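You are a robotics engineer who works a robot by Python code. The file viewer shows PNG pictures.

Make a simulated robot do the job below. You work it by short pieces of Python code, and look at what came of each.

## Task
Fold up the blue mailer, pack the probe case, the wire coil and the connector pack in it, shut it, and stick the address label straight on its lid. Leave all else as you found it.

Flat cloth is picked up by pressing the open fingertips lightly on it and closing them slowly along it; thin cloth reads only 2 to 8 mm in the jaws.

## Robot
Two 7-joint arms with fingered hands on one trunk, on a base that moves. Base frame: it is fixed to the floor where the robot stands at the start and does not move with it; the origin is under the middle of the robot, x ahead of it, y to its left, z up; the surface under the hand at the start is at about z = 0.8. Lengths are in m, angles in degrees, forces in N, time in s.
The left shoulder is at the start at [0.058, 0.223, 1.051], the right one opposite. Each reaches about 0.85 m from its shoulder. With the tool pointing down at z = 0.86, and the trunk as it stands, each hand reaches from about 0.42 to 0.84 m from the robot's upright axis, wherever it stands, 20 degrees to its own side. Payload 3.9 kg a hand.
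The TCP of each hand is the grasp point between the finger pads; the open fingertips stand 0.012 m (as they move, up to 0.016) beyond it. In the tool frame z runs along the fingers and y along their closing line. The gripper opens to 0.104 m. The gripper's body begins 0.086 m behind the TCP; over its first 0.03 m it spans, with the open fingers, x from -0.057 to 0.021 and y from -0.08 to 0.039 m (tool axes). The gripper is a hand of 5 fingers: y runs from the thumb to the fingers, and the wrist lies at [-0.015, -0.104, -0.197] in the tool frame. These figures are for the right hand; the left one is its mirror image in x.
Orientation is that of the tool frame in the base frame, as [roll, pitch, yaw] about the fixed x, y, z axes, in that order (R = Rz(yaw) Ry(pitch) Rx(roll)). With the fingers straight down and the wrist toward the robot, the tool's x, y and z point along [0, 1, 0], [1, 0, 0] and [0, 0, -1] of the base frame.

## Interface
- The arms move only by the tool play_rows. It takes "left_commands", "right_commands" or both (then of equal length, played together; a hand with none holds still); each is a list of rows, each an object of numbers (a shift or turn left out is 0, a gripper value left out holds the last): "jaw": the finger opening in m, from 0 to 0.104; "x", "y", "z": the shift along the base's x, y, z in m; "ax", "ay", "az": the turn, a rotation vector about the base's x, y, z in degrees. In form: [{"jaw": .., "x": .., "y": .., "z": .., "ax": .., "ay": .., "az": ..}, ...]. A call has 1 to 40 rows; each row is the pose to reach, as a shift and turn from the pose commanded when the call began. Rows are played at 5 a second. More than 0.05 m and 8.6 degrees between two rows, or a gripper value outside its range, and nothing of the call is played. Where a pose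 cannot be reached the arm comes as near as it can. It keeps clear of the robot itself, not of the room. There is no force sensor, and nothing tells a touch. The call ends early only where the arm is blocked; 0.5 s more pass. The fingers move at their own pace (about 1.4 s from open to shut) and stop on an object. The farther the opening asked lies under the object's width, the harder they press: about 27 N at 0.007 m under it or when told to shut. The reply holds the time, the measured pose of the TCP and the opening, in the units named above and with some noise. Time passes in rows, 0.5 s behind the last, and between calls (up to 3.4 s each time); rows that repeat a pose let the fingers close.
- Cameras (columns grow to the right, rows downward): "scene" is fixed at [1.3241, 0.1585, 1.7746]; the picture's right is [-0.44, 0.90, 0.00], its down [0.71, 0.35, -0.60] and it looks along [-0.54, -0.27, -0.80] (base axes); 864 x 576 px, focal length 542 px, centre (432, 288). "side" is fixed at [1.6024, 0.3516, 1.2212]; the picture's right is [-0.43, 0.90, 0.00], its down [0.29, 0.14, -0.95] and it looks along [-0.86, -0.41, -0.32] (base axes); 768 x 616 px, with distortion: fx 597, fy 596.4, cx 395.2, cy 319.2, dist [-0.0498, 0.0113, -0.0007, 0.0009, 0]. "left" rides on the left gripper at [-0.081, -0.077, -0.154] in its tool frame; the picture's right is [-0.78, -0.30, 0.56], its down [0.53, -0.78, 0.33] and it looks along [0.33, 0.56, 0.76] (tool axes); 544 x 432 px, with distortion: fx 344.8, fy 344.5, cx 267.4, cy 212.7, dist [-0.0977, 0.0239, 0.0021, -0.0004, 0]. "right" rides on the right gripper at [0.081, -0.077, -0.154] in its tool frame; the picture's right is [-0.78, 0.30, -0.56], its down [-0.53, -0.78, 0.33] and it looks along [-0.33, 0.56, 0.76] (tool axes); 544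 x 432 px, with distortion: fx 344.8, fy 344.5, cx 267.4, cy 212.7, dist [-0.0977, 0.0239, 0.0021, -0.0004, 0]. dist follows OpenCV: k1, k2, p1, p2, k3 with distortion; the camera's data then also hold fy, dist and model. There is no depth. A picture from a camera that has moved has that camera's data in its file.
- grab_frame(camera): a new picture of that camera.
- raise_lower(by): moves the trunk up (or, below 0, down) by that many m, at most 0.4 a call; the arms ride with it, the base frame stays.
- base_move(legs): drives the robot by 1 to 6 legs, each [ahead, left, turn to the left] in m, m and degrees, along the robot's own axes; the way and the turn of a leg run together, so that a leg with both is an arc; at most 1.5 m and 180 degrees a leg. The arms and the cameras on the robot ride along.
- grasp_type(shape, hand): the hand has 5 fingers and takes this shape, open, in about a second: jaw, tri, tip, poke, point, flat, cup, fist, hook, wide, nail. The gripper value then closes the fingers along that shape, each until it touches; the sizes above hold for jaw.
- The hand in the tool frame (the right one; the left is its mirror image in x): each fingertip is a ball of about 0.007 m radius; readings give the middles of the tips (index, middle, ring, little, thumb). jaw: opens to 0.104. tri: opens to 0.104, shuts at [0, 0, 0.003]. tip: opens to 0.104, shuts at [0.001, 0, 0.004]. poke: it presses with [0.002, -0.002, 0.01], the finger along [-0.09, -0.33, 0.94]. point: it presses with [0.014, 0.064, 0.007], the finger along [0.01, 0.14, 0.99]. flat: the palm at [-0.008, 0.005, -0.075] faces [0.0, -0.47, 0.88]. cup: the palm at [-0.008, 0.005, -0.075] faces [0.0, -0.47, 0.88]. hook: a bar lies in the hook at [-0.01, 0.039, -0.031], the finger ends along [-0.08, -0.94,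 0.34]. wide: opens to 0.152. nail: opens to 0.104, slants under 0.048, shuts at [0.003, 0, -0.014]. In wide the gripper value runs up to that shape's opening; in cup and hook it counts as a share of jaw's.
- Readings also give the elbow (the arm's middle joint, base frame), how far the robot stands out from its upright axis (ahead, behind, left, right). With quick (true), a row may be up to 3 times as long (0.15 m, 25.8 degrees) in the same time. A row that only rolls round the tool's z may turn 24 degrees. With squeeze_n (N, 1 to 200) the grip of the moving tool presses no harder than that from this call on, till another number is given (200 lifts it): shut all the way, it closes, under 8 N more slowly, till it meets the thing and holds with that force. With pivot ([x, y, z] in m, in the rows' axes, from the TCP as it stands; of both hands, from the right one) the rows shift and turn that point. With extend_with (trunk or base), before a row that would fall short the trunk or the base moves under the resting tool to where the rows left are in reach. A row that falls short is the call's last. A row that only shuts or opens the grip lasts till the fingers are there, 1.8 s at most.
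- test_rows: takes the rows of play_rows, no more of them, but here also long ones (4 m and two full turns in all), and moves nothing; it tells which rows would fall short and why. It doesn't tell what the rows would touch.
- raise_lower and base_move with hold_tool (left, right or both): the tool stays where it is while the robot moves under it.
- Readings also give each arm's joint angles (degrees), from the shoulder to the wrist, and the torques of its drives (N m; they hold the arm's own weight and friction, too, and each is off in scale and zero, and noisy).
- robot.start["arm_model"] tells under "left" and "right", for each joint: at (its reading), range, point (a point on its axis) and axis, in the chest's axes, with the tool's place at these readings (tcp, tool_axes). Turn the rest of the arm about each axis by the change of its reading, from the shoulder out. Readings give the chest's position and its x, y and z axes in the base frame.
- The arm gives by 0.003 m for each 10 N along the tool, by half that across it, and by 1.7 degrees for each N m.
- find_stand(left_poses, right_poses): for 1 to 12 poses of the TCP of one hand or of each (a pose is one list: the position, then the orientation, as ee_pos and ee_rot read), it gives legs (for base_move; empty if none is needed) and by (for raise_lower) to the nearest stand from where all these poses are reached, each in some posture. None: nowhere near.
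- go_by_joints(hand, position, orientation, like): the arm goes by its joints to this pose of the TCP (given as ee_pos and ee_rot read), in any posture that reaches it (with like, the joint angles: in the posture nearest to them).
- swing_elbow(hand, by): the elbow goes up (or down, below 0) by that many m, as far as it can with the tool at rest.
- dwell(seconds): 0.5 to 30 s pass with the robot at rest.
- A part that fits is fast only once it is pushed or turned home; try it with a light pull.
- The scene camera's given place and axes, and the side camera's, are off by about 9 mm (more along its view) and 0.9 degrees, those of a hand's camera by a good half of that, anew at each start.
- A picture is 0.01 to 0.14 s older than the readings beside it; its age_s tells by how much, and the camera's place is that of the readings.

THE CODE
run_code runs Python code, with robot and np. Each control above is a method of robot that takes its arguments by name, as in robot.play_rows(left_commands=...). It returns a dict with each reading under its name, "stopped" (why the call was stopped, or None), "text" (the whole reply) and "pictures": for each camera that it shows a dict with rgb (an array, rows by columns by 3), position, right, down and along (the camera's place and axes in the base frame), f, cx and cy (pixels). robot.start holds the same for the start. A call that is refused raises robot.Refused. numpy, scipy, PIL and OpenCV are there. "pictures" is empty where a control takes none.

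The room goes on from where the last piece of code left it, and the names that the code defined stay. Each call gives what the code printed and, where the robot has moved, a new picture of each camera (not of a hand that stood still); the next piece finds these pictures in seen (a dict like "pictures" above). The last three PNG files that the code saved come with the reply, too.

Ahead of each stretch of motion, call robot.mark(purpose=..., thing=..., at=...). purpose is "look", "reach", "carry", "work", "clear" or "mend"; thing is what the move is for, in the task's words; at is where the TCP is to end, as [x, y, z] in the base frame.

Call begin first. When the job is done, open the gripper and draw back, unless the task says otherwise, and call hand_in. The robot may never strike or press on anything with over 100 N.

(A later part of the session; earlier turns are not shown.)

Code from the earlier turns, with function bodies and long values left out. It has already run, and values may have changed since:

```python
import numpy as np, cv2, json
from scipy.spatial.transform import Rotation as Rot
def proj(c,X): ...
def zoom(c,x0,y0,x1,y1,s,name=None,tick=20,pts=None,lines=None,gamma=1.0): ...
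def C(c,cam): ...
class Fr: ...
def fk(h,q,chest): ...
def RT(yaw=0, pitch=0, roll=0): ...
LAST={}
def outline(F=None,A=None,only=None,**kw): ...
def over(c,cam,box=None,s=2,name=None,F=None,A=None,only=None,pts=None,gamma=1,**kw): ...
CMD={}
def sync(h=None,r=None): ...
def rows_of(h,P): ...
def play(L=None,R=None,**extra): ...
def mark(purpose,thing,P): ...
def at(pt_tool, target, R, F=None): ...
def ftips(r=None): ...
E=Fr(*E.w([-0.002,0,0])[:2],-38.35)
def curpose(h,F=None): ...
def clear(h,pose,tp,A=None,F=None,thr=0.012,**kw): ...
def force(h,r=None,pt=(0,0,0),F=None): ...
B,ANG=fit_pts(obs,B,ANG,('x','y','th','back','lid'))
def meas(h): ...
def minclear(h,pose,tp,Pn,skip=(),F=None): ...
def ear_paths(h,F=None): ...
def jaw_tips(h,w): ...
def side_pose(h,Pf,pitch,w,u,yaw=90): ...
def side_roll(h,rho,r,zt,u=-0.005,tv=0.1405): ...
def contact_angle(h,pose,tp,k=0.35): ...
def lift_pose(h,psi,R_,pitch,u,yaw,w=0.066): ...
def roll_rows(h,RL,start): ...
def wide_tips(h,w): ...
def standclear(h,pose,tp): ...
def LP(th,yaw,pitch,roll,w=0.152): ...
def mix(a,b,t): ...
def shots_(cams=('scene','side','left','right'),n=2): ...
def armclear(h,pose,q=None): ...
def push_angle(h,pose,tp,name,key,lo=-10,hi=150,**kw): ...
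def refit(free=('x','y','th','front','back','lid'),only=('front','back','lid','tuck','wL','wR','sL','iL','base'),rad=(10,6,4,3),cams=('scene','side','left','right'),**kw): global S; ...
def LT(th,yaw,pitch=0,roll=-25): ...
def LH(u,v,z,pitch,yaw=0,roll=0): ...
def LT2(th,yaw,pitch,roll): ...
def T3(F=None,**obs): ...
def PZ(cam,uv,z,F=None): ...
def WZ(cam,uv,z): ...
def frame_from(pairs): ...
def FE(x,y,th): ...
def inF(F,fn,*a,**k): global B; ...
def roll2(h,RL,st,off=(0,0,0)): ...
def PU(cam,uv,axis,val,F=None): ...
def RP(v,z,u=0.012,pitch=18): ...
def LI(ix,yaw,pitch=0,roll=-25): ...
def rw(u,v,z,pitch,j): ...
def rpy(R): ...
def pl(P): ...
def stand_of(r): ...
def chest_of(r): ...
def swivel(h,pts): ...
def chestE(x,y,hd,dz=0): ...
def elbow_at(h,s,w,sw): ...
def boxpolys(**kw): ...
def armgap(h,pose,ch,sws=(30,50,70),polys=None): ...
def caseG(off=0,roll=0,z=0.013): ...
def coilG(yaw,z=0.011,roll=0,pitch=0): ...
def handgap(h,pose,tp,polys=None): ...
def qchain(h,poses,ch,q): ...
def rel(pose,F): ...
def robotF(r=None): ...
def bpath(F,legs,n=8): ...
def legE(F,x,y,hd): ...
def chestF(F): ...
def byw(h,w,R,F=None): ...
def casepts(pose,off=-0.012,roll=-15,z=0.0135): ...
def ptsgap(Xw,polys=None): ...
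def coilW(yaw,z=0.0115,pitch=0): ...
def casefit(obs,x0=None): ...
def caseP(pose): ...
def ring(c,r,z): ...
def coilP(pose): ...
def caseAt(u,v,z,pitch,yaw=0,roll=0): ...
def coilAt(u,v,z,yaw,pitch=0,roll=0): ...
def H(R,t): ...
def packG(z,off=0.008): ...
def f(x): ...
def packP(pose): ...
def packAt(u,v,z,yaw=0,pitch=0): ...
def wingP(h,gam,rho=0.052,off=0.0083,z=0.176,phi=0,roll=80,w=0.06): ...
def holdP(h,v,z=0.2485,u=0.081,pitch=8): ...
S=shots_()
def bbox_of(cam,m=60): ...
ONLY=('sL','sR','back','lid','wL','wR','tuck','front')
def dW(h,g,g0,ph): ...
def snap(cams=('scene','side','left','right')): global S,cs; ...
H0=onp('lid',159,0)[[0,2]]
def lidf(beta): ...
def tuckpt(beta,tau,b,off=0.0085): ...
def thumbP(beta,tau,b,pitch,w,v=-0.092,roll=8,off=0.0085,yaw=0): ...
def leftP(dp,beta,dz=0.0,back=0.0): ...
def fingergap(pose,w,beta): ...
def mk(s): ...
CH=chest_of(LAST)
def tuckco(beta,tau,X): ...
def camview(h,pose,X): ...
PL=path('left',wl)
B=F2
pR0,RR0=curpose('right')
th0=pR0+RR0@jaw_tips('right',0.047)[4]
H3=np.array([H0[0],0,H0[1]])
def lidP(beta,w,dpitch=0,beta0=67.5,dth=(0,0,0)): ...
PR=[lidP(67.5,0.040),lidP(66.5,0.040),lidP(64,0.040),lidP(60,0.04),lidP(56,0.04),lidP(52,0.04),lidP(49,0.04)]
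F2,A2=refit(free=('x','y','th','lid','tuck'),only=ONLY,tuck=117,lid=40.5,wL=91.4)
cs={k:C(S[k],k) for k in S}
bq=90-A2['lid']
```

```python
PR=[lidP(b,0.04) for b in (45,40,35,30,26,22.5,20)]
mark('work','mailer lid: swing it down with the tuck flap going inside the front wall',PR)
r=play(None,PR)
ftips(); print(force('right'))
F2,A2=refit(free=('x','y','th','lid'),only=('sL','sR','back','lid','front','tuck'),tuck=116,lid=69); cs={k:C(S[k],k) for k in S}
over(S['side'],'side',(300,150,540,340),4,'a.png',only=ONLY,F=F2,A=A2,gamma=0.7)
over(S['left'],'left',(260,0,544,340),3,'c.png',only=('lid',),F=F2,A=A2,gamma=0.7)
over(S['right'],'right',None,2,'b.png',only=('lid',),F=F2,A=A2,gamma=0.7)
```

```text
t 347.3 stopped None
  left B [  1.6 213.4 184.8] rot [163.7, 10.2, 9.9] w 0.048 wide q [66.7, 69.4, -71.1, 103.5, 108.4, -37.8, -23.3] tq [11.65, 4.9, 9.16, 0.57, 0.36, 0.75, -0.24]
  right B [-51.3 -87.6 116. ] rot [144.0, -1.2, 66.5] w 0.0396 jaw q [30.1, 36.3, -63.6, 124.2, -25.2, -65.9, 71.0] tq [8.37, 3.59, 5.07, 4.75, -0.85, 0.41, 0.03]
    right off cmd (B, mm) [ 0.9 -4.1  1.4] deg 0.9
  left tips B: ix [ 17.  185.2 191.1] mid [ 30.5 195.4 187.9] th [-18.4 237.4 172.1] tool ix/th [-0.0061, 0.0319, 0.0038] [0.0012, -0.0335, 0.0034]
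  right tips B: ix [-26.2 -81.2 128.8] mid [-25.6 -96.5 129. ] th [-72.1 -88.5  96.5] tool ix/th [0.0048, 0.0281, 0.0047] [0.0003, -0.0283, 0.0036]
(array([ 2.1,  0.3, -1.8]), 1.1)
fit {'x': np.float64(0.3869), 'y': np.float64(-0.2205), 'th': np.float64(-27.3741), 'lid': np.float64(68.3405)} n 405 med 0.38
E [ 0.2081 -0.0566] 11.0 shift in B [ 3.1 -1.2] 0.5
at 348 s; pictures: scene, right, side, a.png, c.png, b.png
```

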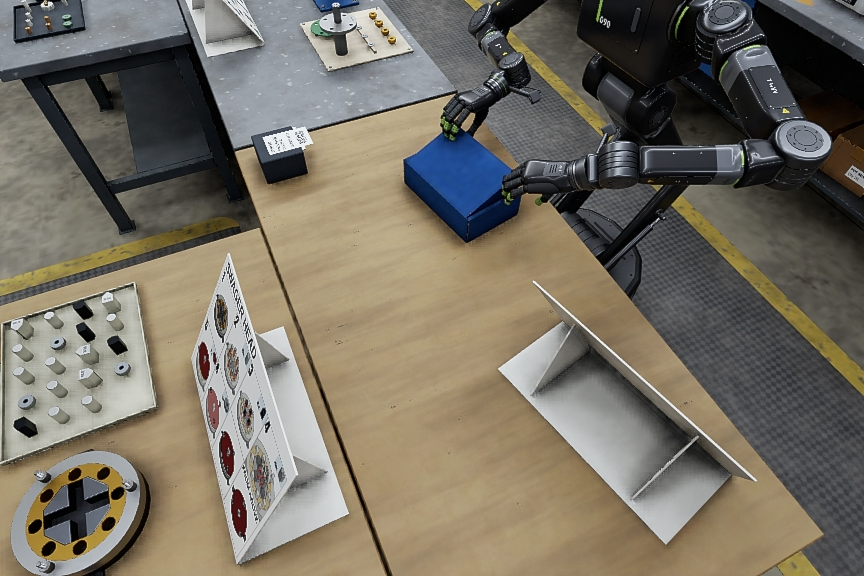

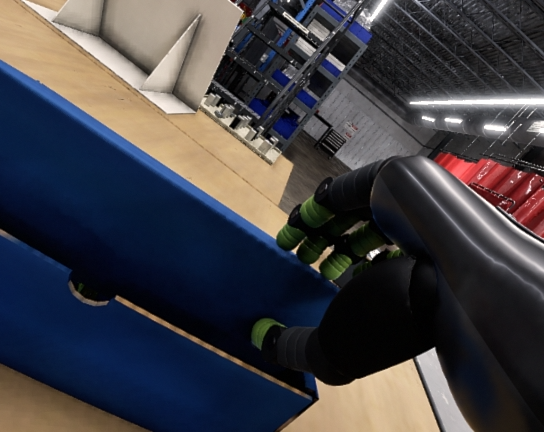

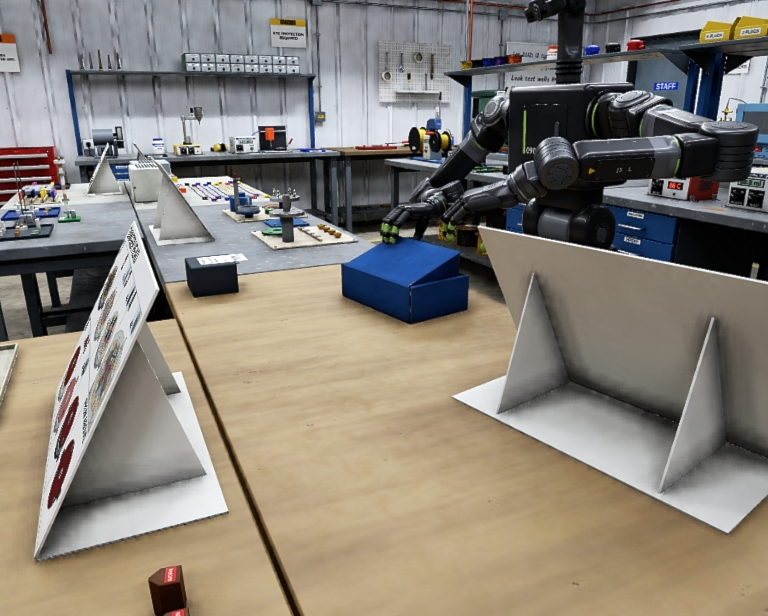

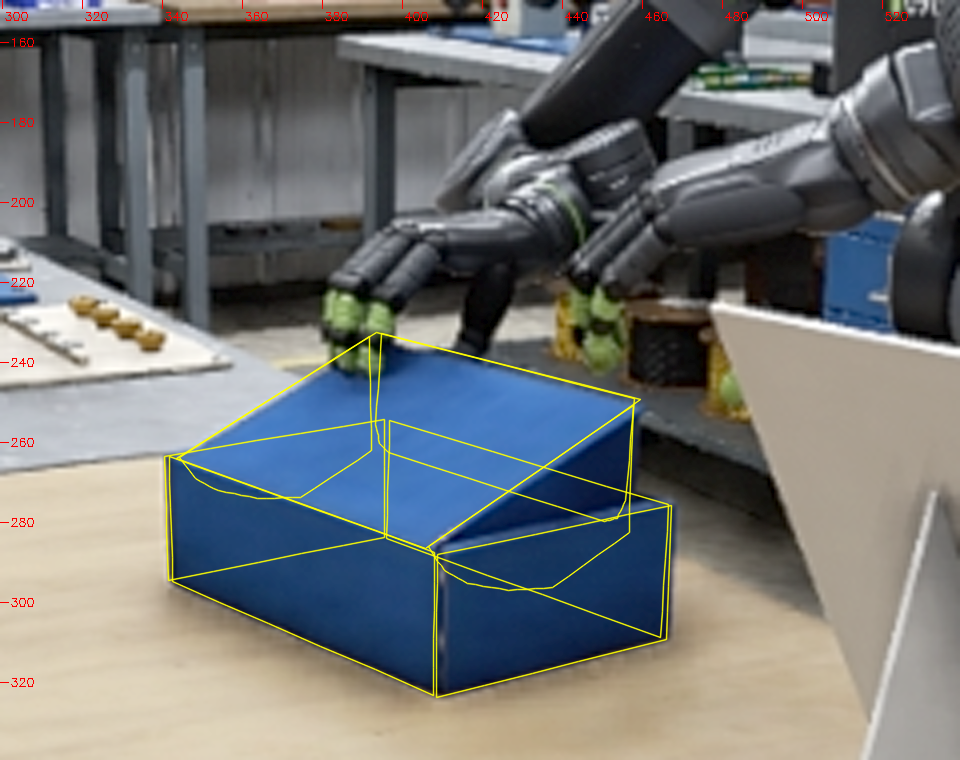

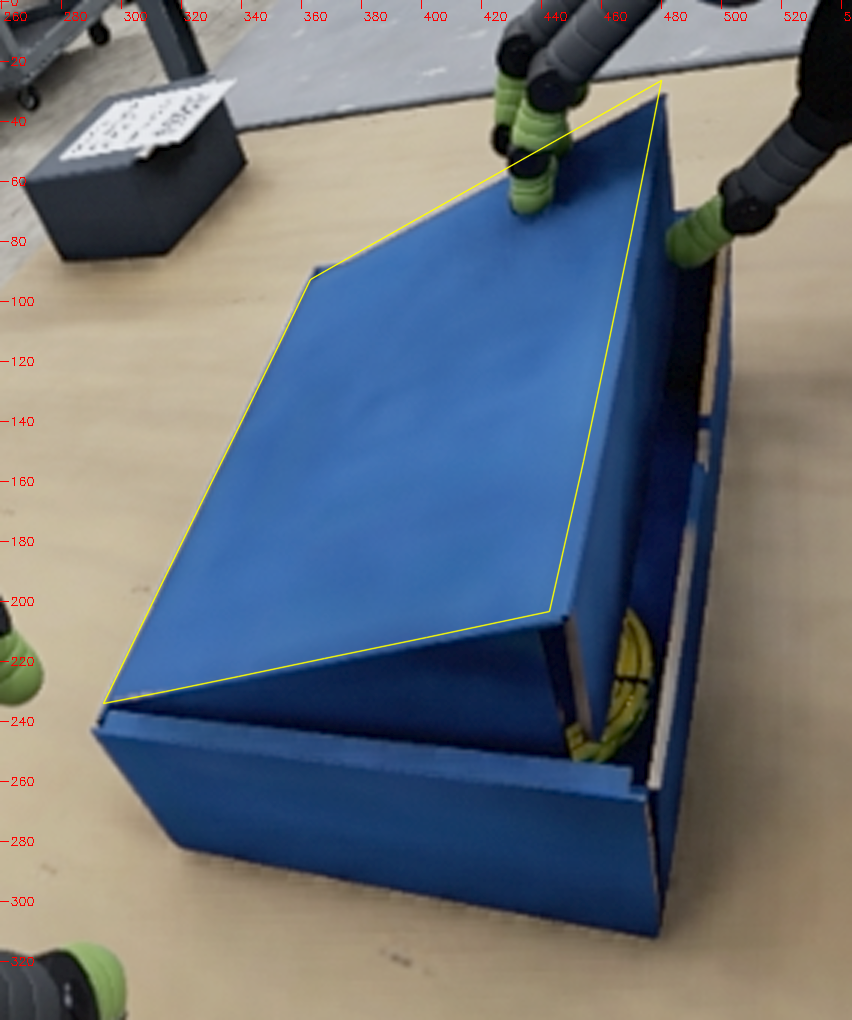

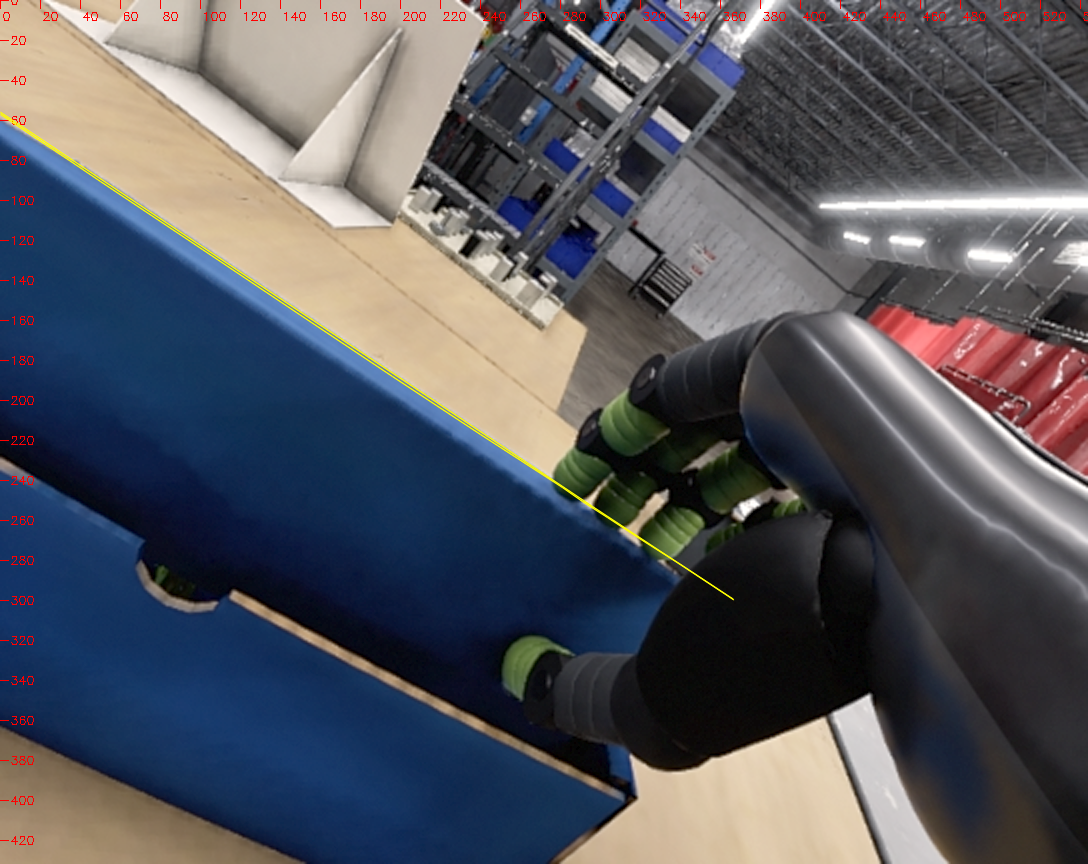

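```python
B=Fr(*(0.3*B.o[:2]+0.7*F2.o[:2]),F2.th); sync('right'); ANG.update(lid=70,tuck=116)
pR1,RR1=curpose('right'); f0=pR1+RR1@jaw_tips('right',0.04)[:2].mean(0); print(np.round(f0*1000,1))
rad0=np.hypot(f0[0]-H0[0],f0[2]-H0[1]); an0=np.degrees(np.arctan2(f0[2]-H0[1],H0[0]-f0[0])); print(rad0,an0)
def pressP(beta,dpitch,w):
    rel_=(20.3-beta)+dpitch; rad=rad0-0.007*np.radians(rel_); an=np.radians(beta)+np.arcsin(0.0085/rad)
    R=Rot.from_euler('y',dpitch,degrees=True).as_matrix()@RR1
    return (*at(jaw_tips('right',w)[:2].mean(0),[H0[0]-rad*np.cos(an),f0[1],H0[1]+rad*np.sin(an)],R),w)
sq=[(20,5,.05),(19,12,.062),(17.5,19,.07),(14.5,24,.07),(10.5,27,.07),(6.5,28,.07),(3,28,.07),(0.5,28,.07),(-1.2,28,.07)]
PR=[pressP(*s) for s in sq]
for s,p in zip(sq,PR):
    X=B.l(p[0]+jaw_tips('right',s[2])@p[1].T)*1000
    print(s,np.round(X[[0,1,2,3,4]]).astype(int).tolist(),clear('right',p,jaw_tips('right',s[2]),lid=90-s[0],tuck=90+s[0]*0.7,thr=0.01))
print(qchain('right',[p[:2] for p in PR],CH,np.array(LAST['right_joint angles']))[0])
r=robot.test_rows(right_commands=rows_of('right',PR)); print(r['text'][:60])
```

```text
[-30.1 -87.5 128.7]
0.12147381542877111 23.905769986242813
(20, 5, 0.05) [[-30, -79, 129], [-29, -96, 129], [-29, -112, 132], [-32, -129, 143], [-86, -88, 96]] front:thT:8 lid:ixT:-0 tuck:thT:4 wR:ringT:6
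(19, 12, 0.062) [[-30, -79, 127], [-28, -96, 126], [-28, -112, 129], [-32, -129, 142], [-100, -88, 96]] lid:midT:-0 wR:ringT:5
(17.5, 19, 0.07) [[-30, -79, 124], [-29, -96, 123], [-28, -112, 126], [-31, -129, 140], [-111, -88, 100]] lid:midT:-0 wR:ringT:5
(14.5, 24, 0.07) [[-31, -79, 118], [-30, -96, 117], [-29, -112, 120], [-31, -129, 134], [-114, -88, 101]] lid:midT:-1 wR:ringT:5
(10.5, 27, 0.07) [[-33, -79, 110], [-31, -96, 108], [-31, -112, 112], [-32, -129, 126], [-116, -88, 97]] lid:midT:-1 wR:ringT:5
(6.5, 28, 0.07) [[-34, -79, 102], [-33, -96, 100], [-32, -112, 103], [-33, -129, 118], [-118, -88, 91]] lid:midT:-1 wR:ringT:5
(3, 28, 0.07) [[-35, -79, 95], [-33, -96, 93], [-33, -112, 96], [-33, -129, 110], [-118, -88, 84]] lid:midT:-1 wR:ringT:5
(0.5, 28, 0.07) [[-35, -79, 90], [-33, -96, 88], [-33, -112, 91], [-33, -129, 105], [-118, -88, 78]] lid:midT:-1 rimR:ringT:9 iR:ringT:9 wR:ringT:5
(-1.2, 28, 0.07) [[-35, -79, 86], [-34, -96, 85], [-33, -112, 88], [-34, -129, 102], [-119, -88, 75]] lid:midT:-1 rimR:ringT:7 iR:ringT:7 wR:ringT:5
[(0, 18, 55), (0, 18, 55), (0, 18, 55), (0, 19, 56), (0, 21, 58), (0, 21, 60), (0, 22, 62), (0, 22, 63), (0, 23, 64)]
every row is in reach
right fingertips at the last pose, as
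at 348 s; pictures: scene, side
```

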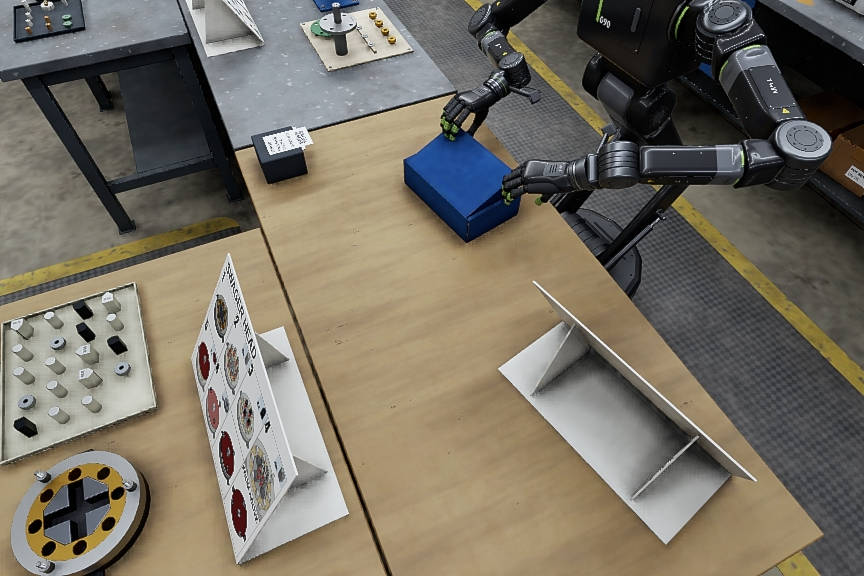

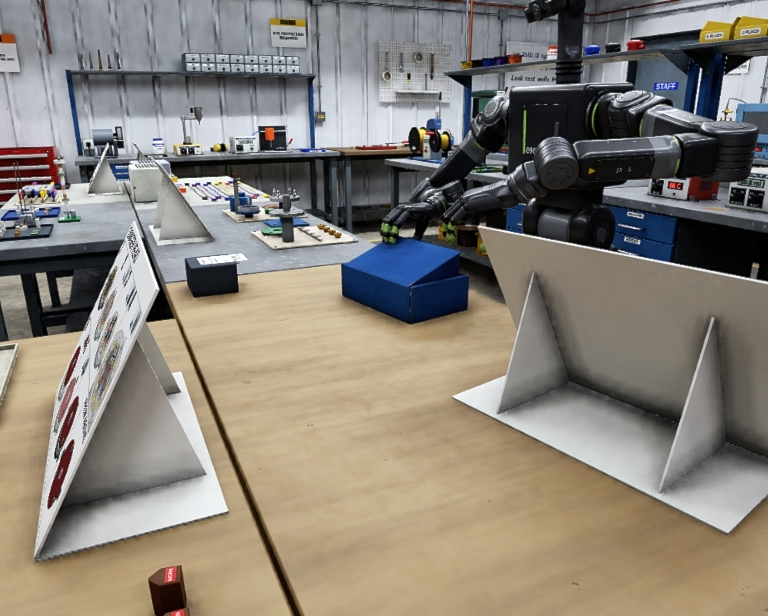

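```python
mark('work','mailer lid: press it shut',PR)
r=play(None,PR)
ftips(); print(force('right'))
F2,A2=refit(free=('x','y','th','front'),only=('sL','sR','back','lid','front'),tuck=90,lid=90); cs={k:C(S[k],k) for k in S}
zoom(S['side'],320,200,500,340,6,'a.png',gamma=0.7)
zoom(S['left'],260,0,544,340,3,'c.png',gamma=0.7)
zoom(S['right'],0,0,544,432,2,'b.png',gamma=0.7)
```

```text
t 349.8 stopped None
  left B [  1.8 213.7 183.2] rot [163.7, 10.2, 10.0] w 0.048 wide q [66.7, 69.4, -71.1, 103.4, 108.4, -37.8, -23.2] tq [11.31, 4.62, 9.27, 0.47, 0.38, 0.68, -0.22]
  right B [-76.9 -85.2  83.4] rot [171.0, -2.8, 65.8] w 0.0724 jaw q [40.0, 34.0, -61.2, 121.7, 11.5, -80.0, 60.9] tq [7.89, 3.41, 3.98, 3.24, 0.06, -0.08, 0.01]
    right off cmd (B, mm) [-0.5  1.7 -0.2] deg 1.0
  left tips B: ix [ 17.  185.4 189.5] mid [ 30.6 195.5 186.3] th [-18.  237.8 170.5] tool ix/th [-0.0061, 0.0319, 0.0038] [0.0012, -0.0335, 0.0034]
  right tips B: ix [-35.3 -76.6  86.6] mid [-33.8 -94.3  84.9] th [-119.1  -86.6   73.3] tool ix/th [0.0064, 0.0419, 0.0037] [0.0004, -0.0433, 0.0034]
(array([-0.6, -0.1, -6.9]), 1.3)
fit {'x': np.float64(0.3848), 'y': np.float64(-0.2221), 'th': np.float64(-27.0605), 'front': np.float64(86.1118)} n 452 med 0.45
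E [ 0.2076 -0.0591] 11.3 shift in B [-0.1 -2.8] 0.3
at 350 s; pictures: scene, right, side, a.png, c.png, b.png
```

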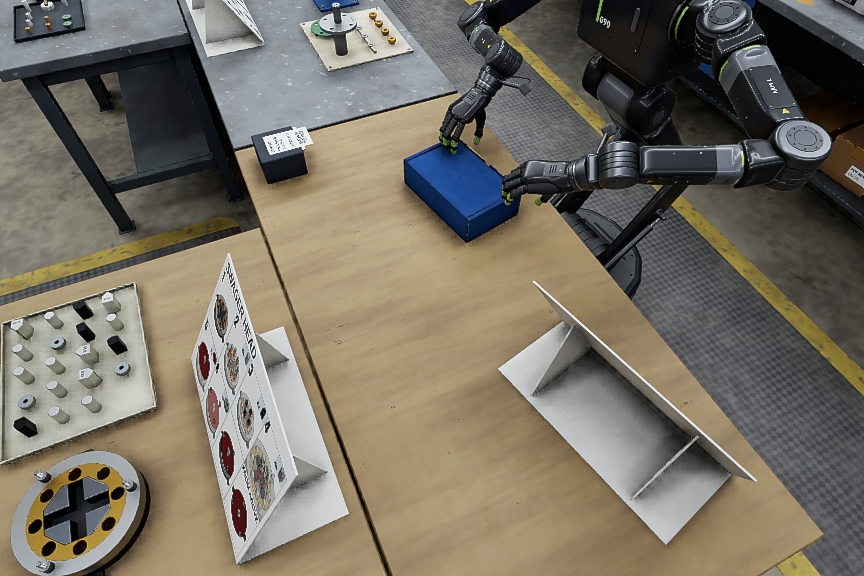

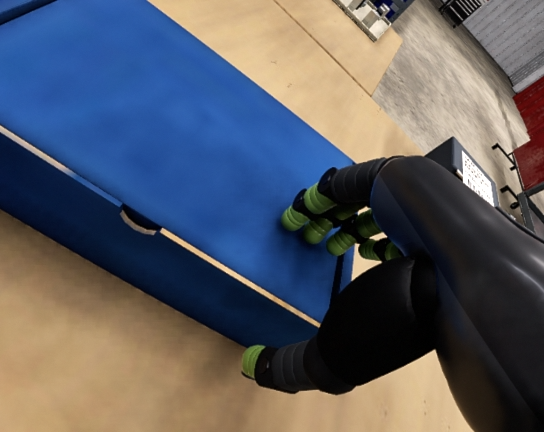

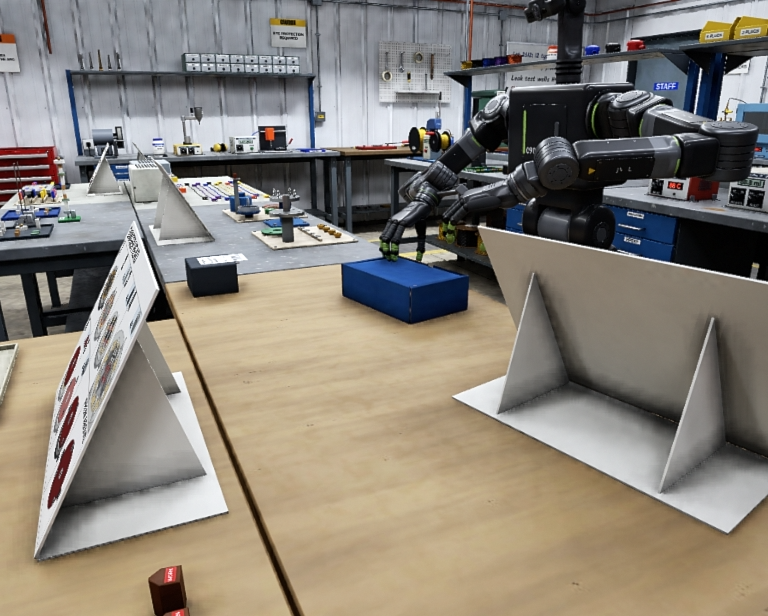

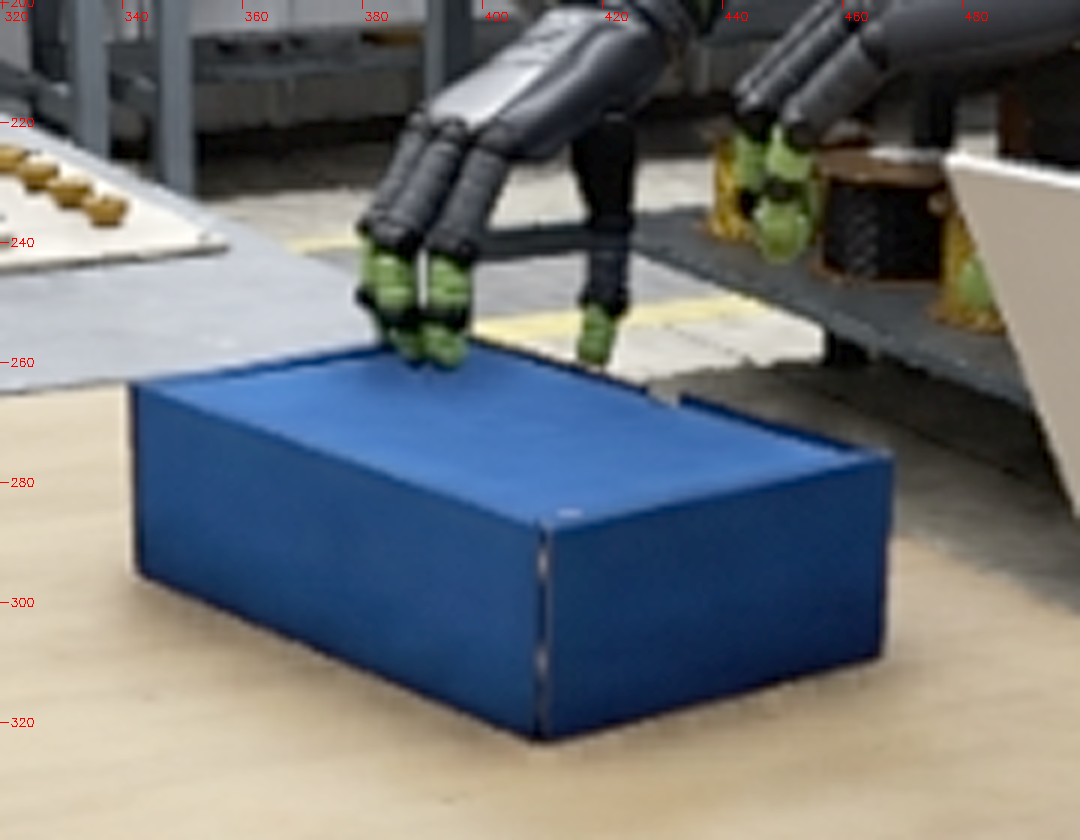

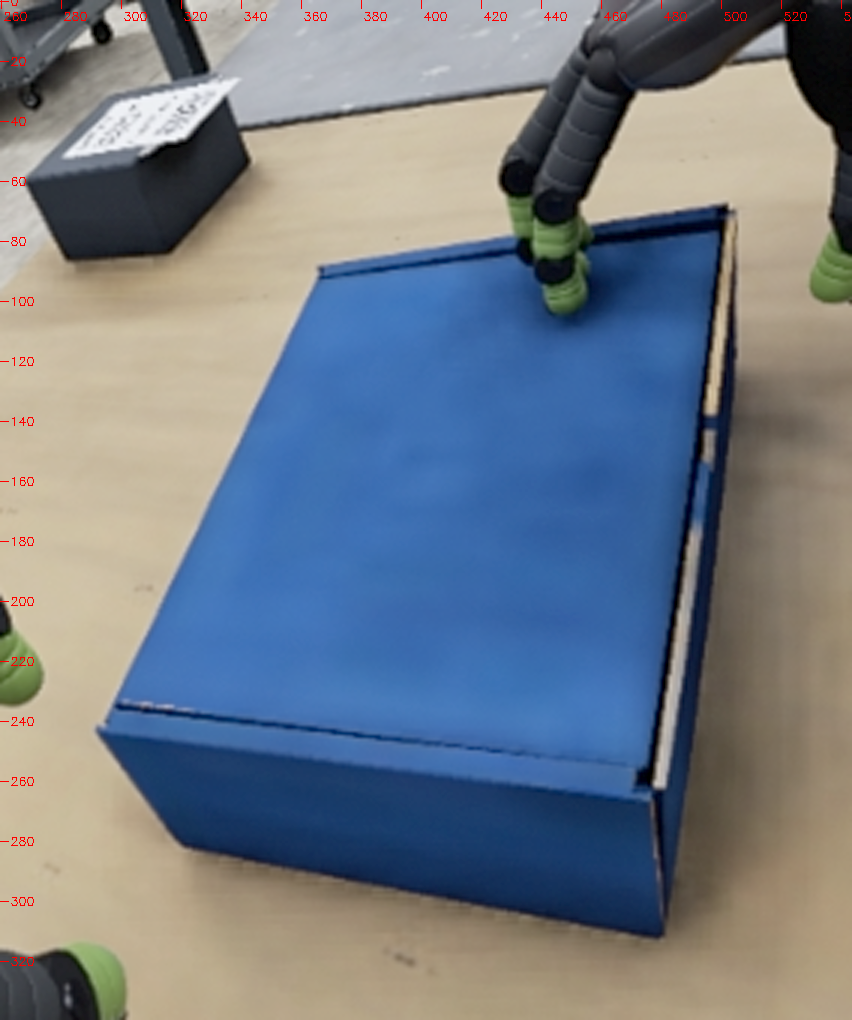

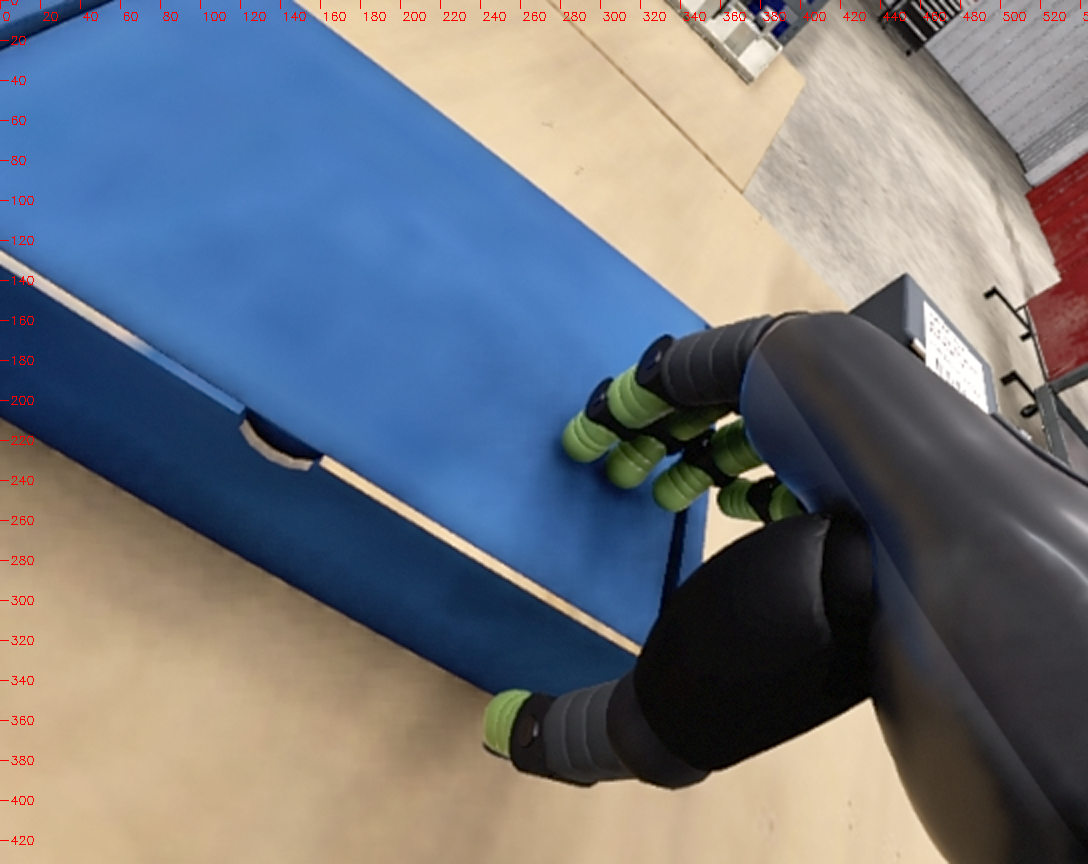

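```python
B=F2; ANG.update(lid=91,tuck=88,front=87)
S=shots_(n=6); cs={k:C(S[k],k) for k in S}
zoom(S['scene'],240,112,325,192,12,'a.png',tick=5)
zoom(S['side'],178,240,258,305,13,'b.png',tick=5)
zoom(S['left'],262,15,352,95,12,'c.png',tick=5)
```

```text
at 350 s; pictures: a.png, b.png, c.png
```

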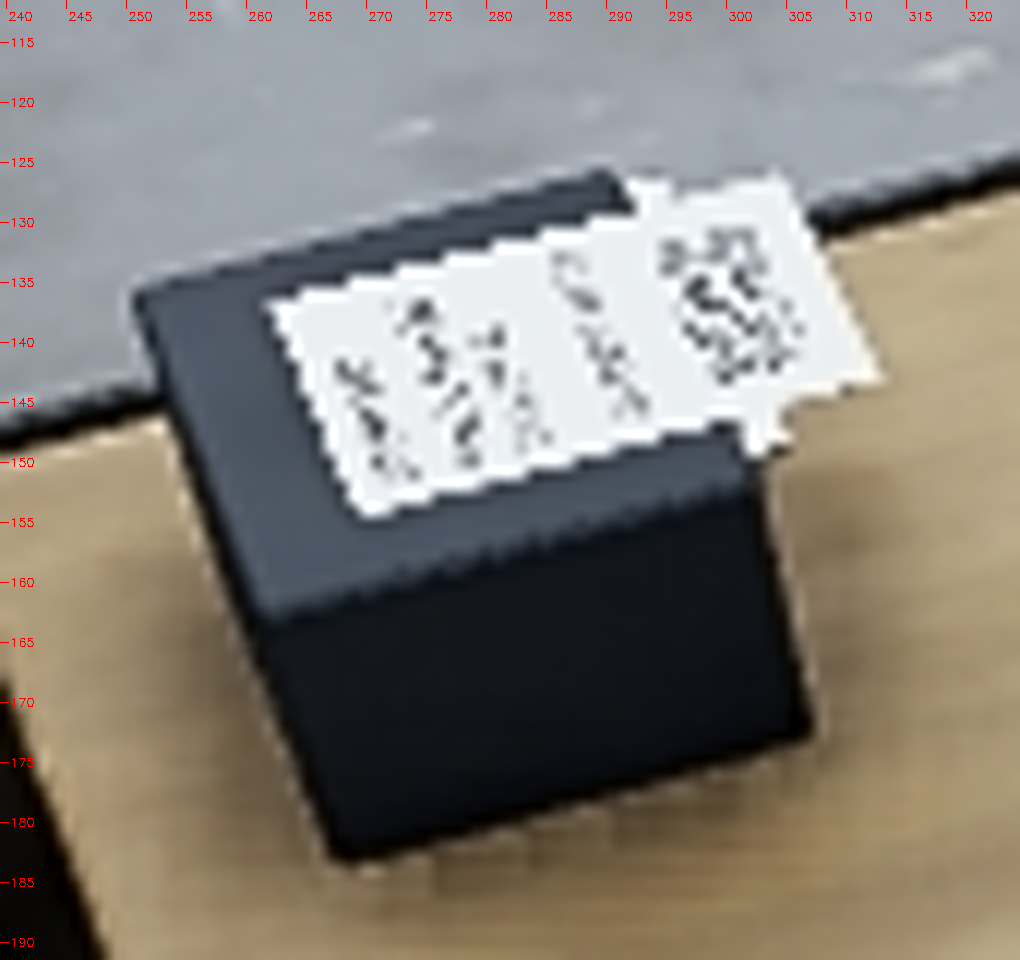

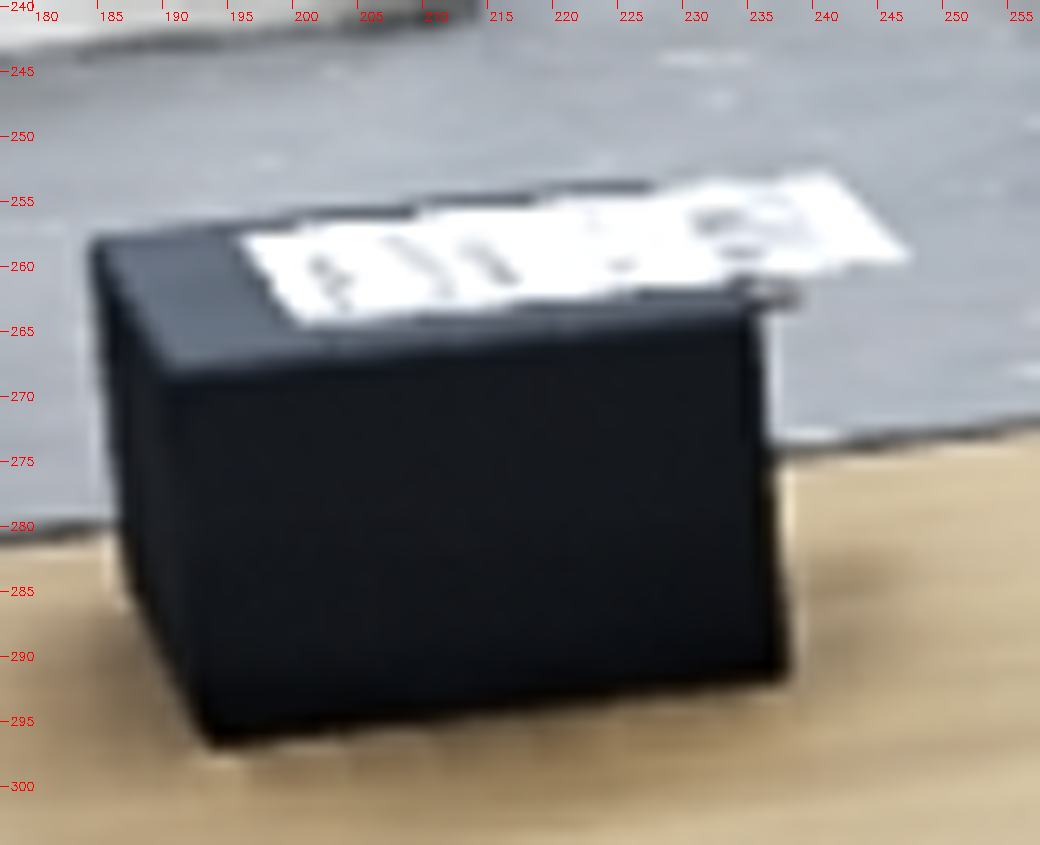

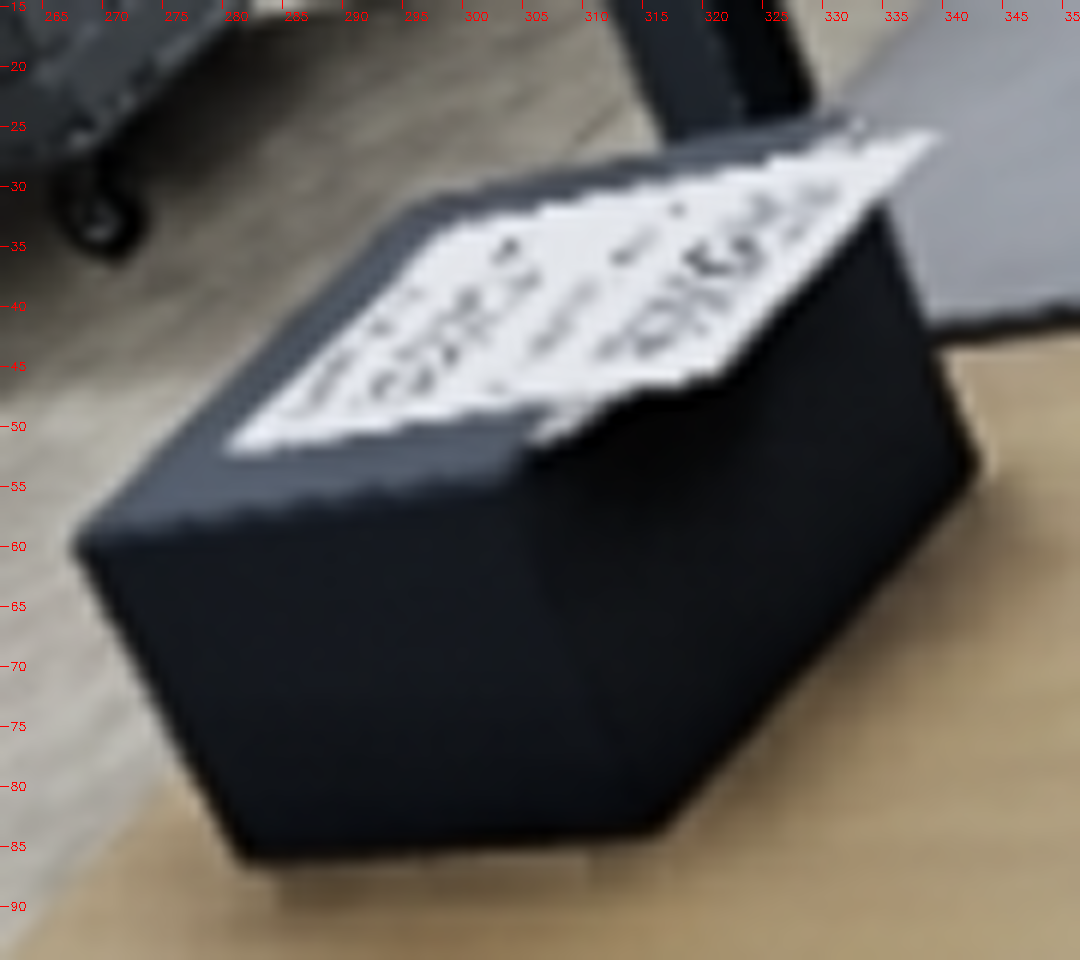

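```python
def px(x0,y0,s,X,Y): return (x0+(X+0.5)/s-0.5,y0+(Y+0.5)/s-0.5)
sc_=lambda X,Y:px(240,112,12,X,Y); sd_=lambda X,Y:px(178,240,13,X,Y); lf_=lambda X,Y:px(262,15,12,X,Y)
obs={'lab_front_left':dict(scene=sc_(885,380),side=sd_(910,257),left=lf_(722,375)),
     'lab_front_right':dict(scene=sc_(780,174),side=sd_(828,173),left=lf_(945,130)),
     'lab_back_left':dict(scene=sc_(360,520),side=sd_(298,325),left=lf_(220,452)),
     'lab_back_right':dict(scene=sc_(266,300),side=sd_(236,235),left=lf_(440,230)),
     'disp_top_back_left':dict(scene=sc_(262,620),side=sd_(165,378),left=lf_(72,540)),
     'disp_top_back_right':dict(scene=sc_(130,293),side=sd_(90,240),left=lf_(412,203)),
     'disp_top_front_left':dict(scene=sc_(757,482),side=sd_(757,312),left=lf_(515,482)),
     'disp_bot_back_left':dict(scene=sc_(335,866),side=sd_(207,750),left=lf_(245,868)),
     'disp_bot_front_left':dict(scene=sc_(815,738),side=sd_(790,680),left=lf_(662,835)),
     'bar_front_left':dict(scene=sc_(793,440),side=sd_(800,292),left=lf_(575,425)),
    }
LB={}
for k,o in obs.items():
    print(k,T3(E,**o))
```

```text
lab_front_left (array([ 499.3, -331.3,   72.9]), [[-0.2, -0.5], [0.4, 0.5], [-0.4, -0.1]])
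lab_front_right (array([ 499.2, -406.9,   74.1]), [[-0.0, -0.3], [0.2, 0.5], [-0.3, -0.3]])
lab_back_left (array([ 614.5, -331.7,   72.9]), [[-0.0, -0.4], [0.0, 0.2], [-0.2, 0.2]])
lab_back_right (array([ 614.8, -407.9,   74.1]), [[0.0, 0.2], [-0.0, 0.1], [-0.0, -0.5]])
disp_top_back_left (array([ 641.2, -313.5,   69.5]), [[-0.1, -0.5], [0.1, 0.3], [-0.2, 0.2]])
disp_top_back_right (array([ 640.1, -429.3,   70.6]), [[0.2, -0.4], [-0.1, 0.4], [-0.2, -0.1]])
disp_top_front_left (array([ 533.2, -313.5,   69.4]), [[0.1, -0.4], [0.1, 0.6], [-0.4, -0.4]])
disp_bot_back_left (array([ 641.4, -315.4,   -2.5]), [[0.2, -0.1], [-0.0, 0.5], [-0.2, -0.5]])
disp_bot_front_left (array([ 533.6, -311.9,   -0.9]), [[0.0, -0.4], [-0.1, 0.1], [-0.1, 0.3]])
bar_front_left (array([ 523.2, -321. ,   72.1]), [[-0.2, -0.5], [0.2, 0.0], [-0.1, 0.5]])
at 350 s; pictures: none, as the robot has not moved
```

```python
CH=chest_of(LAST); RF=robotF()
print('chest',np.round(E.l(CH[0])*1000),np.round(E.R.T@CH[1],2).tolist())
for h in('left','right'): print(h,'shoulder',np.round(E.l(fk(h,LAST[h+'_joint angles'],CH)[2][1])*1000),'elbow',np.round(E.l(np.array(LAST[h+'_elbow']))*1000))
print({k:v for k,v in LAST.items() if 'out' in k or 'stand' in k or 'trunk' in k or 'base' in k})
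GP=np.array([0.512,-0.3695,0.0745])
def pickP(back=0,up=0,p=62): return at([0,0,0.003],GP+[-back,0,up],RT(0,p,0),E)
def placeP(p=55,z=0.115): return at([0,0,0.003],[-0.044,0,z],RT(0,p,0),B)
q0=np.array(LAST['right_joint angles'])
for dz in(0,-0.05,-0.08,-0.11):
    ch=(CH[0]+[0,0,dz],CH[1])
    print(dz,'pick',qchain('right',[pickP(0.06),pickP()],ch,q0)[0],armgap('right',pickP(),ch,sws=(0,30,60)),'place',qchain('right',[placeP(45),placeP(55),placeP(65)],ch,q0)[0],armgap('right',placeP(65),ch,sws=(20,40,60)))
print(clear('right',pickP(),jaw_tips('right',0.04),thr=0.04))
def pose6(p): return [float(x) for x in np.r_[p[0],Rot.from_matrix(p[1]).as_euler('xyz',degrees=True)]]
r=robot.find_stand(right_poses=[pose6(pickP()),pose6(placeP(50)),pose6(placeP(65))]); print(r['text'])
```

```text
chest [-312. -122.  416.] [[1.0, -0.08, 0.05], [0.08, 1.0, 0.0], [-0.05, 0.0, 1.0]]
left shoulder [-304.  116.  410.] elbow [-239.  414.  364.]
right shoulder [-267. -329.  415.] elbow [-101. -494.  200.]
{'trunk travel left (down, up)': [-0.325, 0.066], 'stands out': [0.588, 0.33, 0.591, 0.469], "left joints allow a turn about the tool's z of": [140.0, -180.0], "right joints allow a turn about the tool's z of": [60.0, -220.0]}
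0 pick [(0, 22, 59), (12, 0, 86)] (651, 718, 138, 27) place [(0, 30, 42), (0, 34, 39), (0, 41, 37)] (427, 512, 136, 68)
-0.05 pick [(0, 38, 45), (0, 12, 69)] (627, 711, 129, 27) place [(0, 23, 43), (0, 27, 40), (0, 32, 38)] (392, 512, 136, 68)
-0.08 pick [(0, 47, 36), (0, 23, 59)] (614, 703, 123, 27) place [(0, 20, 44), (0, 23, 40), (0, 28, 38)] (373, 512, 136, 58)
-0.11 pick [(0, 48, 36), (0, 35, 46)] (602, 699, 122, 27) place [(0, 18, 44), (0, 20, 40), (0, 24, 37)] (356, 512, 136, 34)
table:wrist:27
legs: [[0.075, 0.0, 0.0], [0.0, 0.0, 15.0]]
by: -0.1
at 350 s; pictures: scene, side
```

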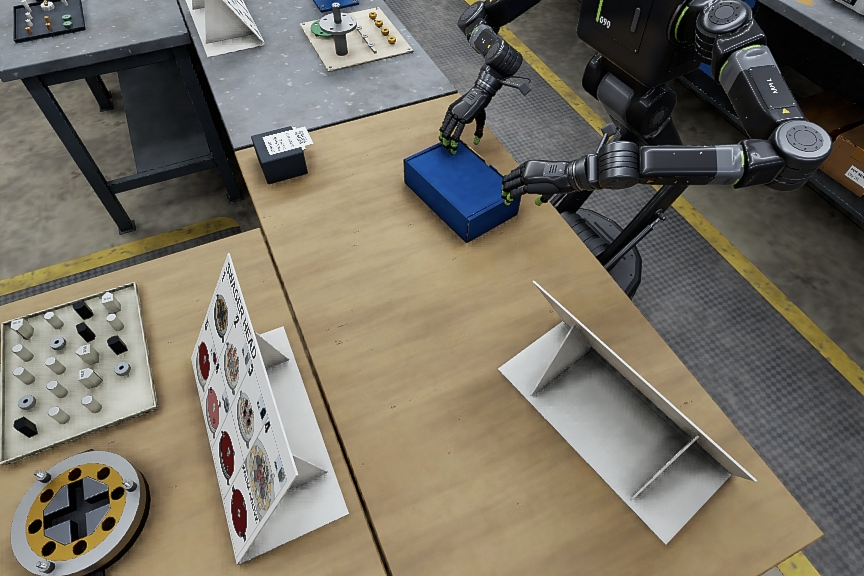

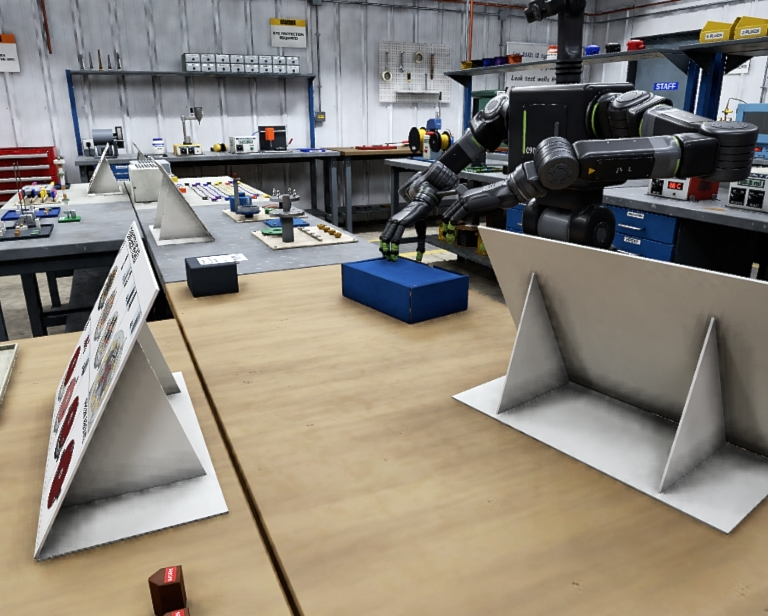

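```python
fw=E.R@np.array([np.cos(np.radians(4.75)),np.sin(np.radians(4.75)),0])
def trial(dx,dz):
    sh=-fw*dx+np.array([0,0,-dz])
    up=(CMD['right'][0]+[0,0,0.05],CMD['right'][1])
    Ps=[up]+[(p[0]+sh,p[1]) for p in (pickP(0.12,0.08,50),pickP(0.04,0.0),pickP(),pickP(0.08,0.08),placeP(55,0.17),placeP(45),placeP(66))]
    r=robot.test_rows(right_commands=rows_of('right',[(*p,None) for p in Ps]))
    ch=(CH[0]-sh,CH[1])
    print(dx,dz,r['text'].split('\nright fingertips')[0][:400]); print('    ',qchain('right',[pickP(0.06),pickP(),placeP(45),placeP(66)],ch,q0)[0],armgap('right',pickP(),ch,sws=(0,30,60)),armgap('right',placeP(65),ch,sws=(20,40,60)))
for dx,dz in((0,-0.11),(0.05,-0.08),(0.09,0),(0.11,0),(0.08,-0.04)): trial(dx,dz)
```

```text
0 -0.11 every row is in reach
     [(0, 48, 36), (0, 35, 46), (0, 18, 34), (0, 25, 33)] (602, 699, 122, 27) (356, 512, 136, 34)
0.05 -0.08 every row is in reach
     [(0, 55, 47), (0, 46, 44), (0, 14, 22), (0, 22, 22)] (569, 691, 119, 18) (345, 512, 136, 34)
0.09 0 every row is in reach
     [(0, 40, 57), (0, 29, 62), (0, 19, 13), (0, 32, 14)] (578, 693, 118, 27) (386, 512, 136, 68)
0.11 0 every row is in reach
     [(0, 42, 59), (0, 33, 61), (0, 18, 8), (0, 31, 10)] (562, 689, 116, 27) (379, 512, 131, 68)
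0.08 -0.04 every row is in reach
     [(0, 51, 53), (0, 39, 53), (0, 15, 14), (0, 26, 15)] (564, 690, 117, 27) (359, 512, 136, 48)
at 350 s; pictures: scene, side
```

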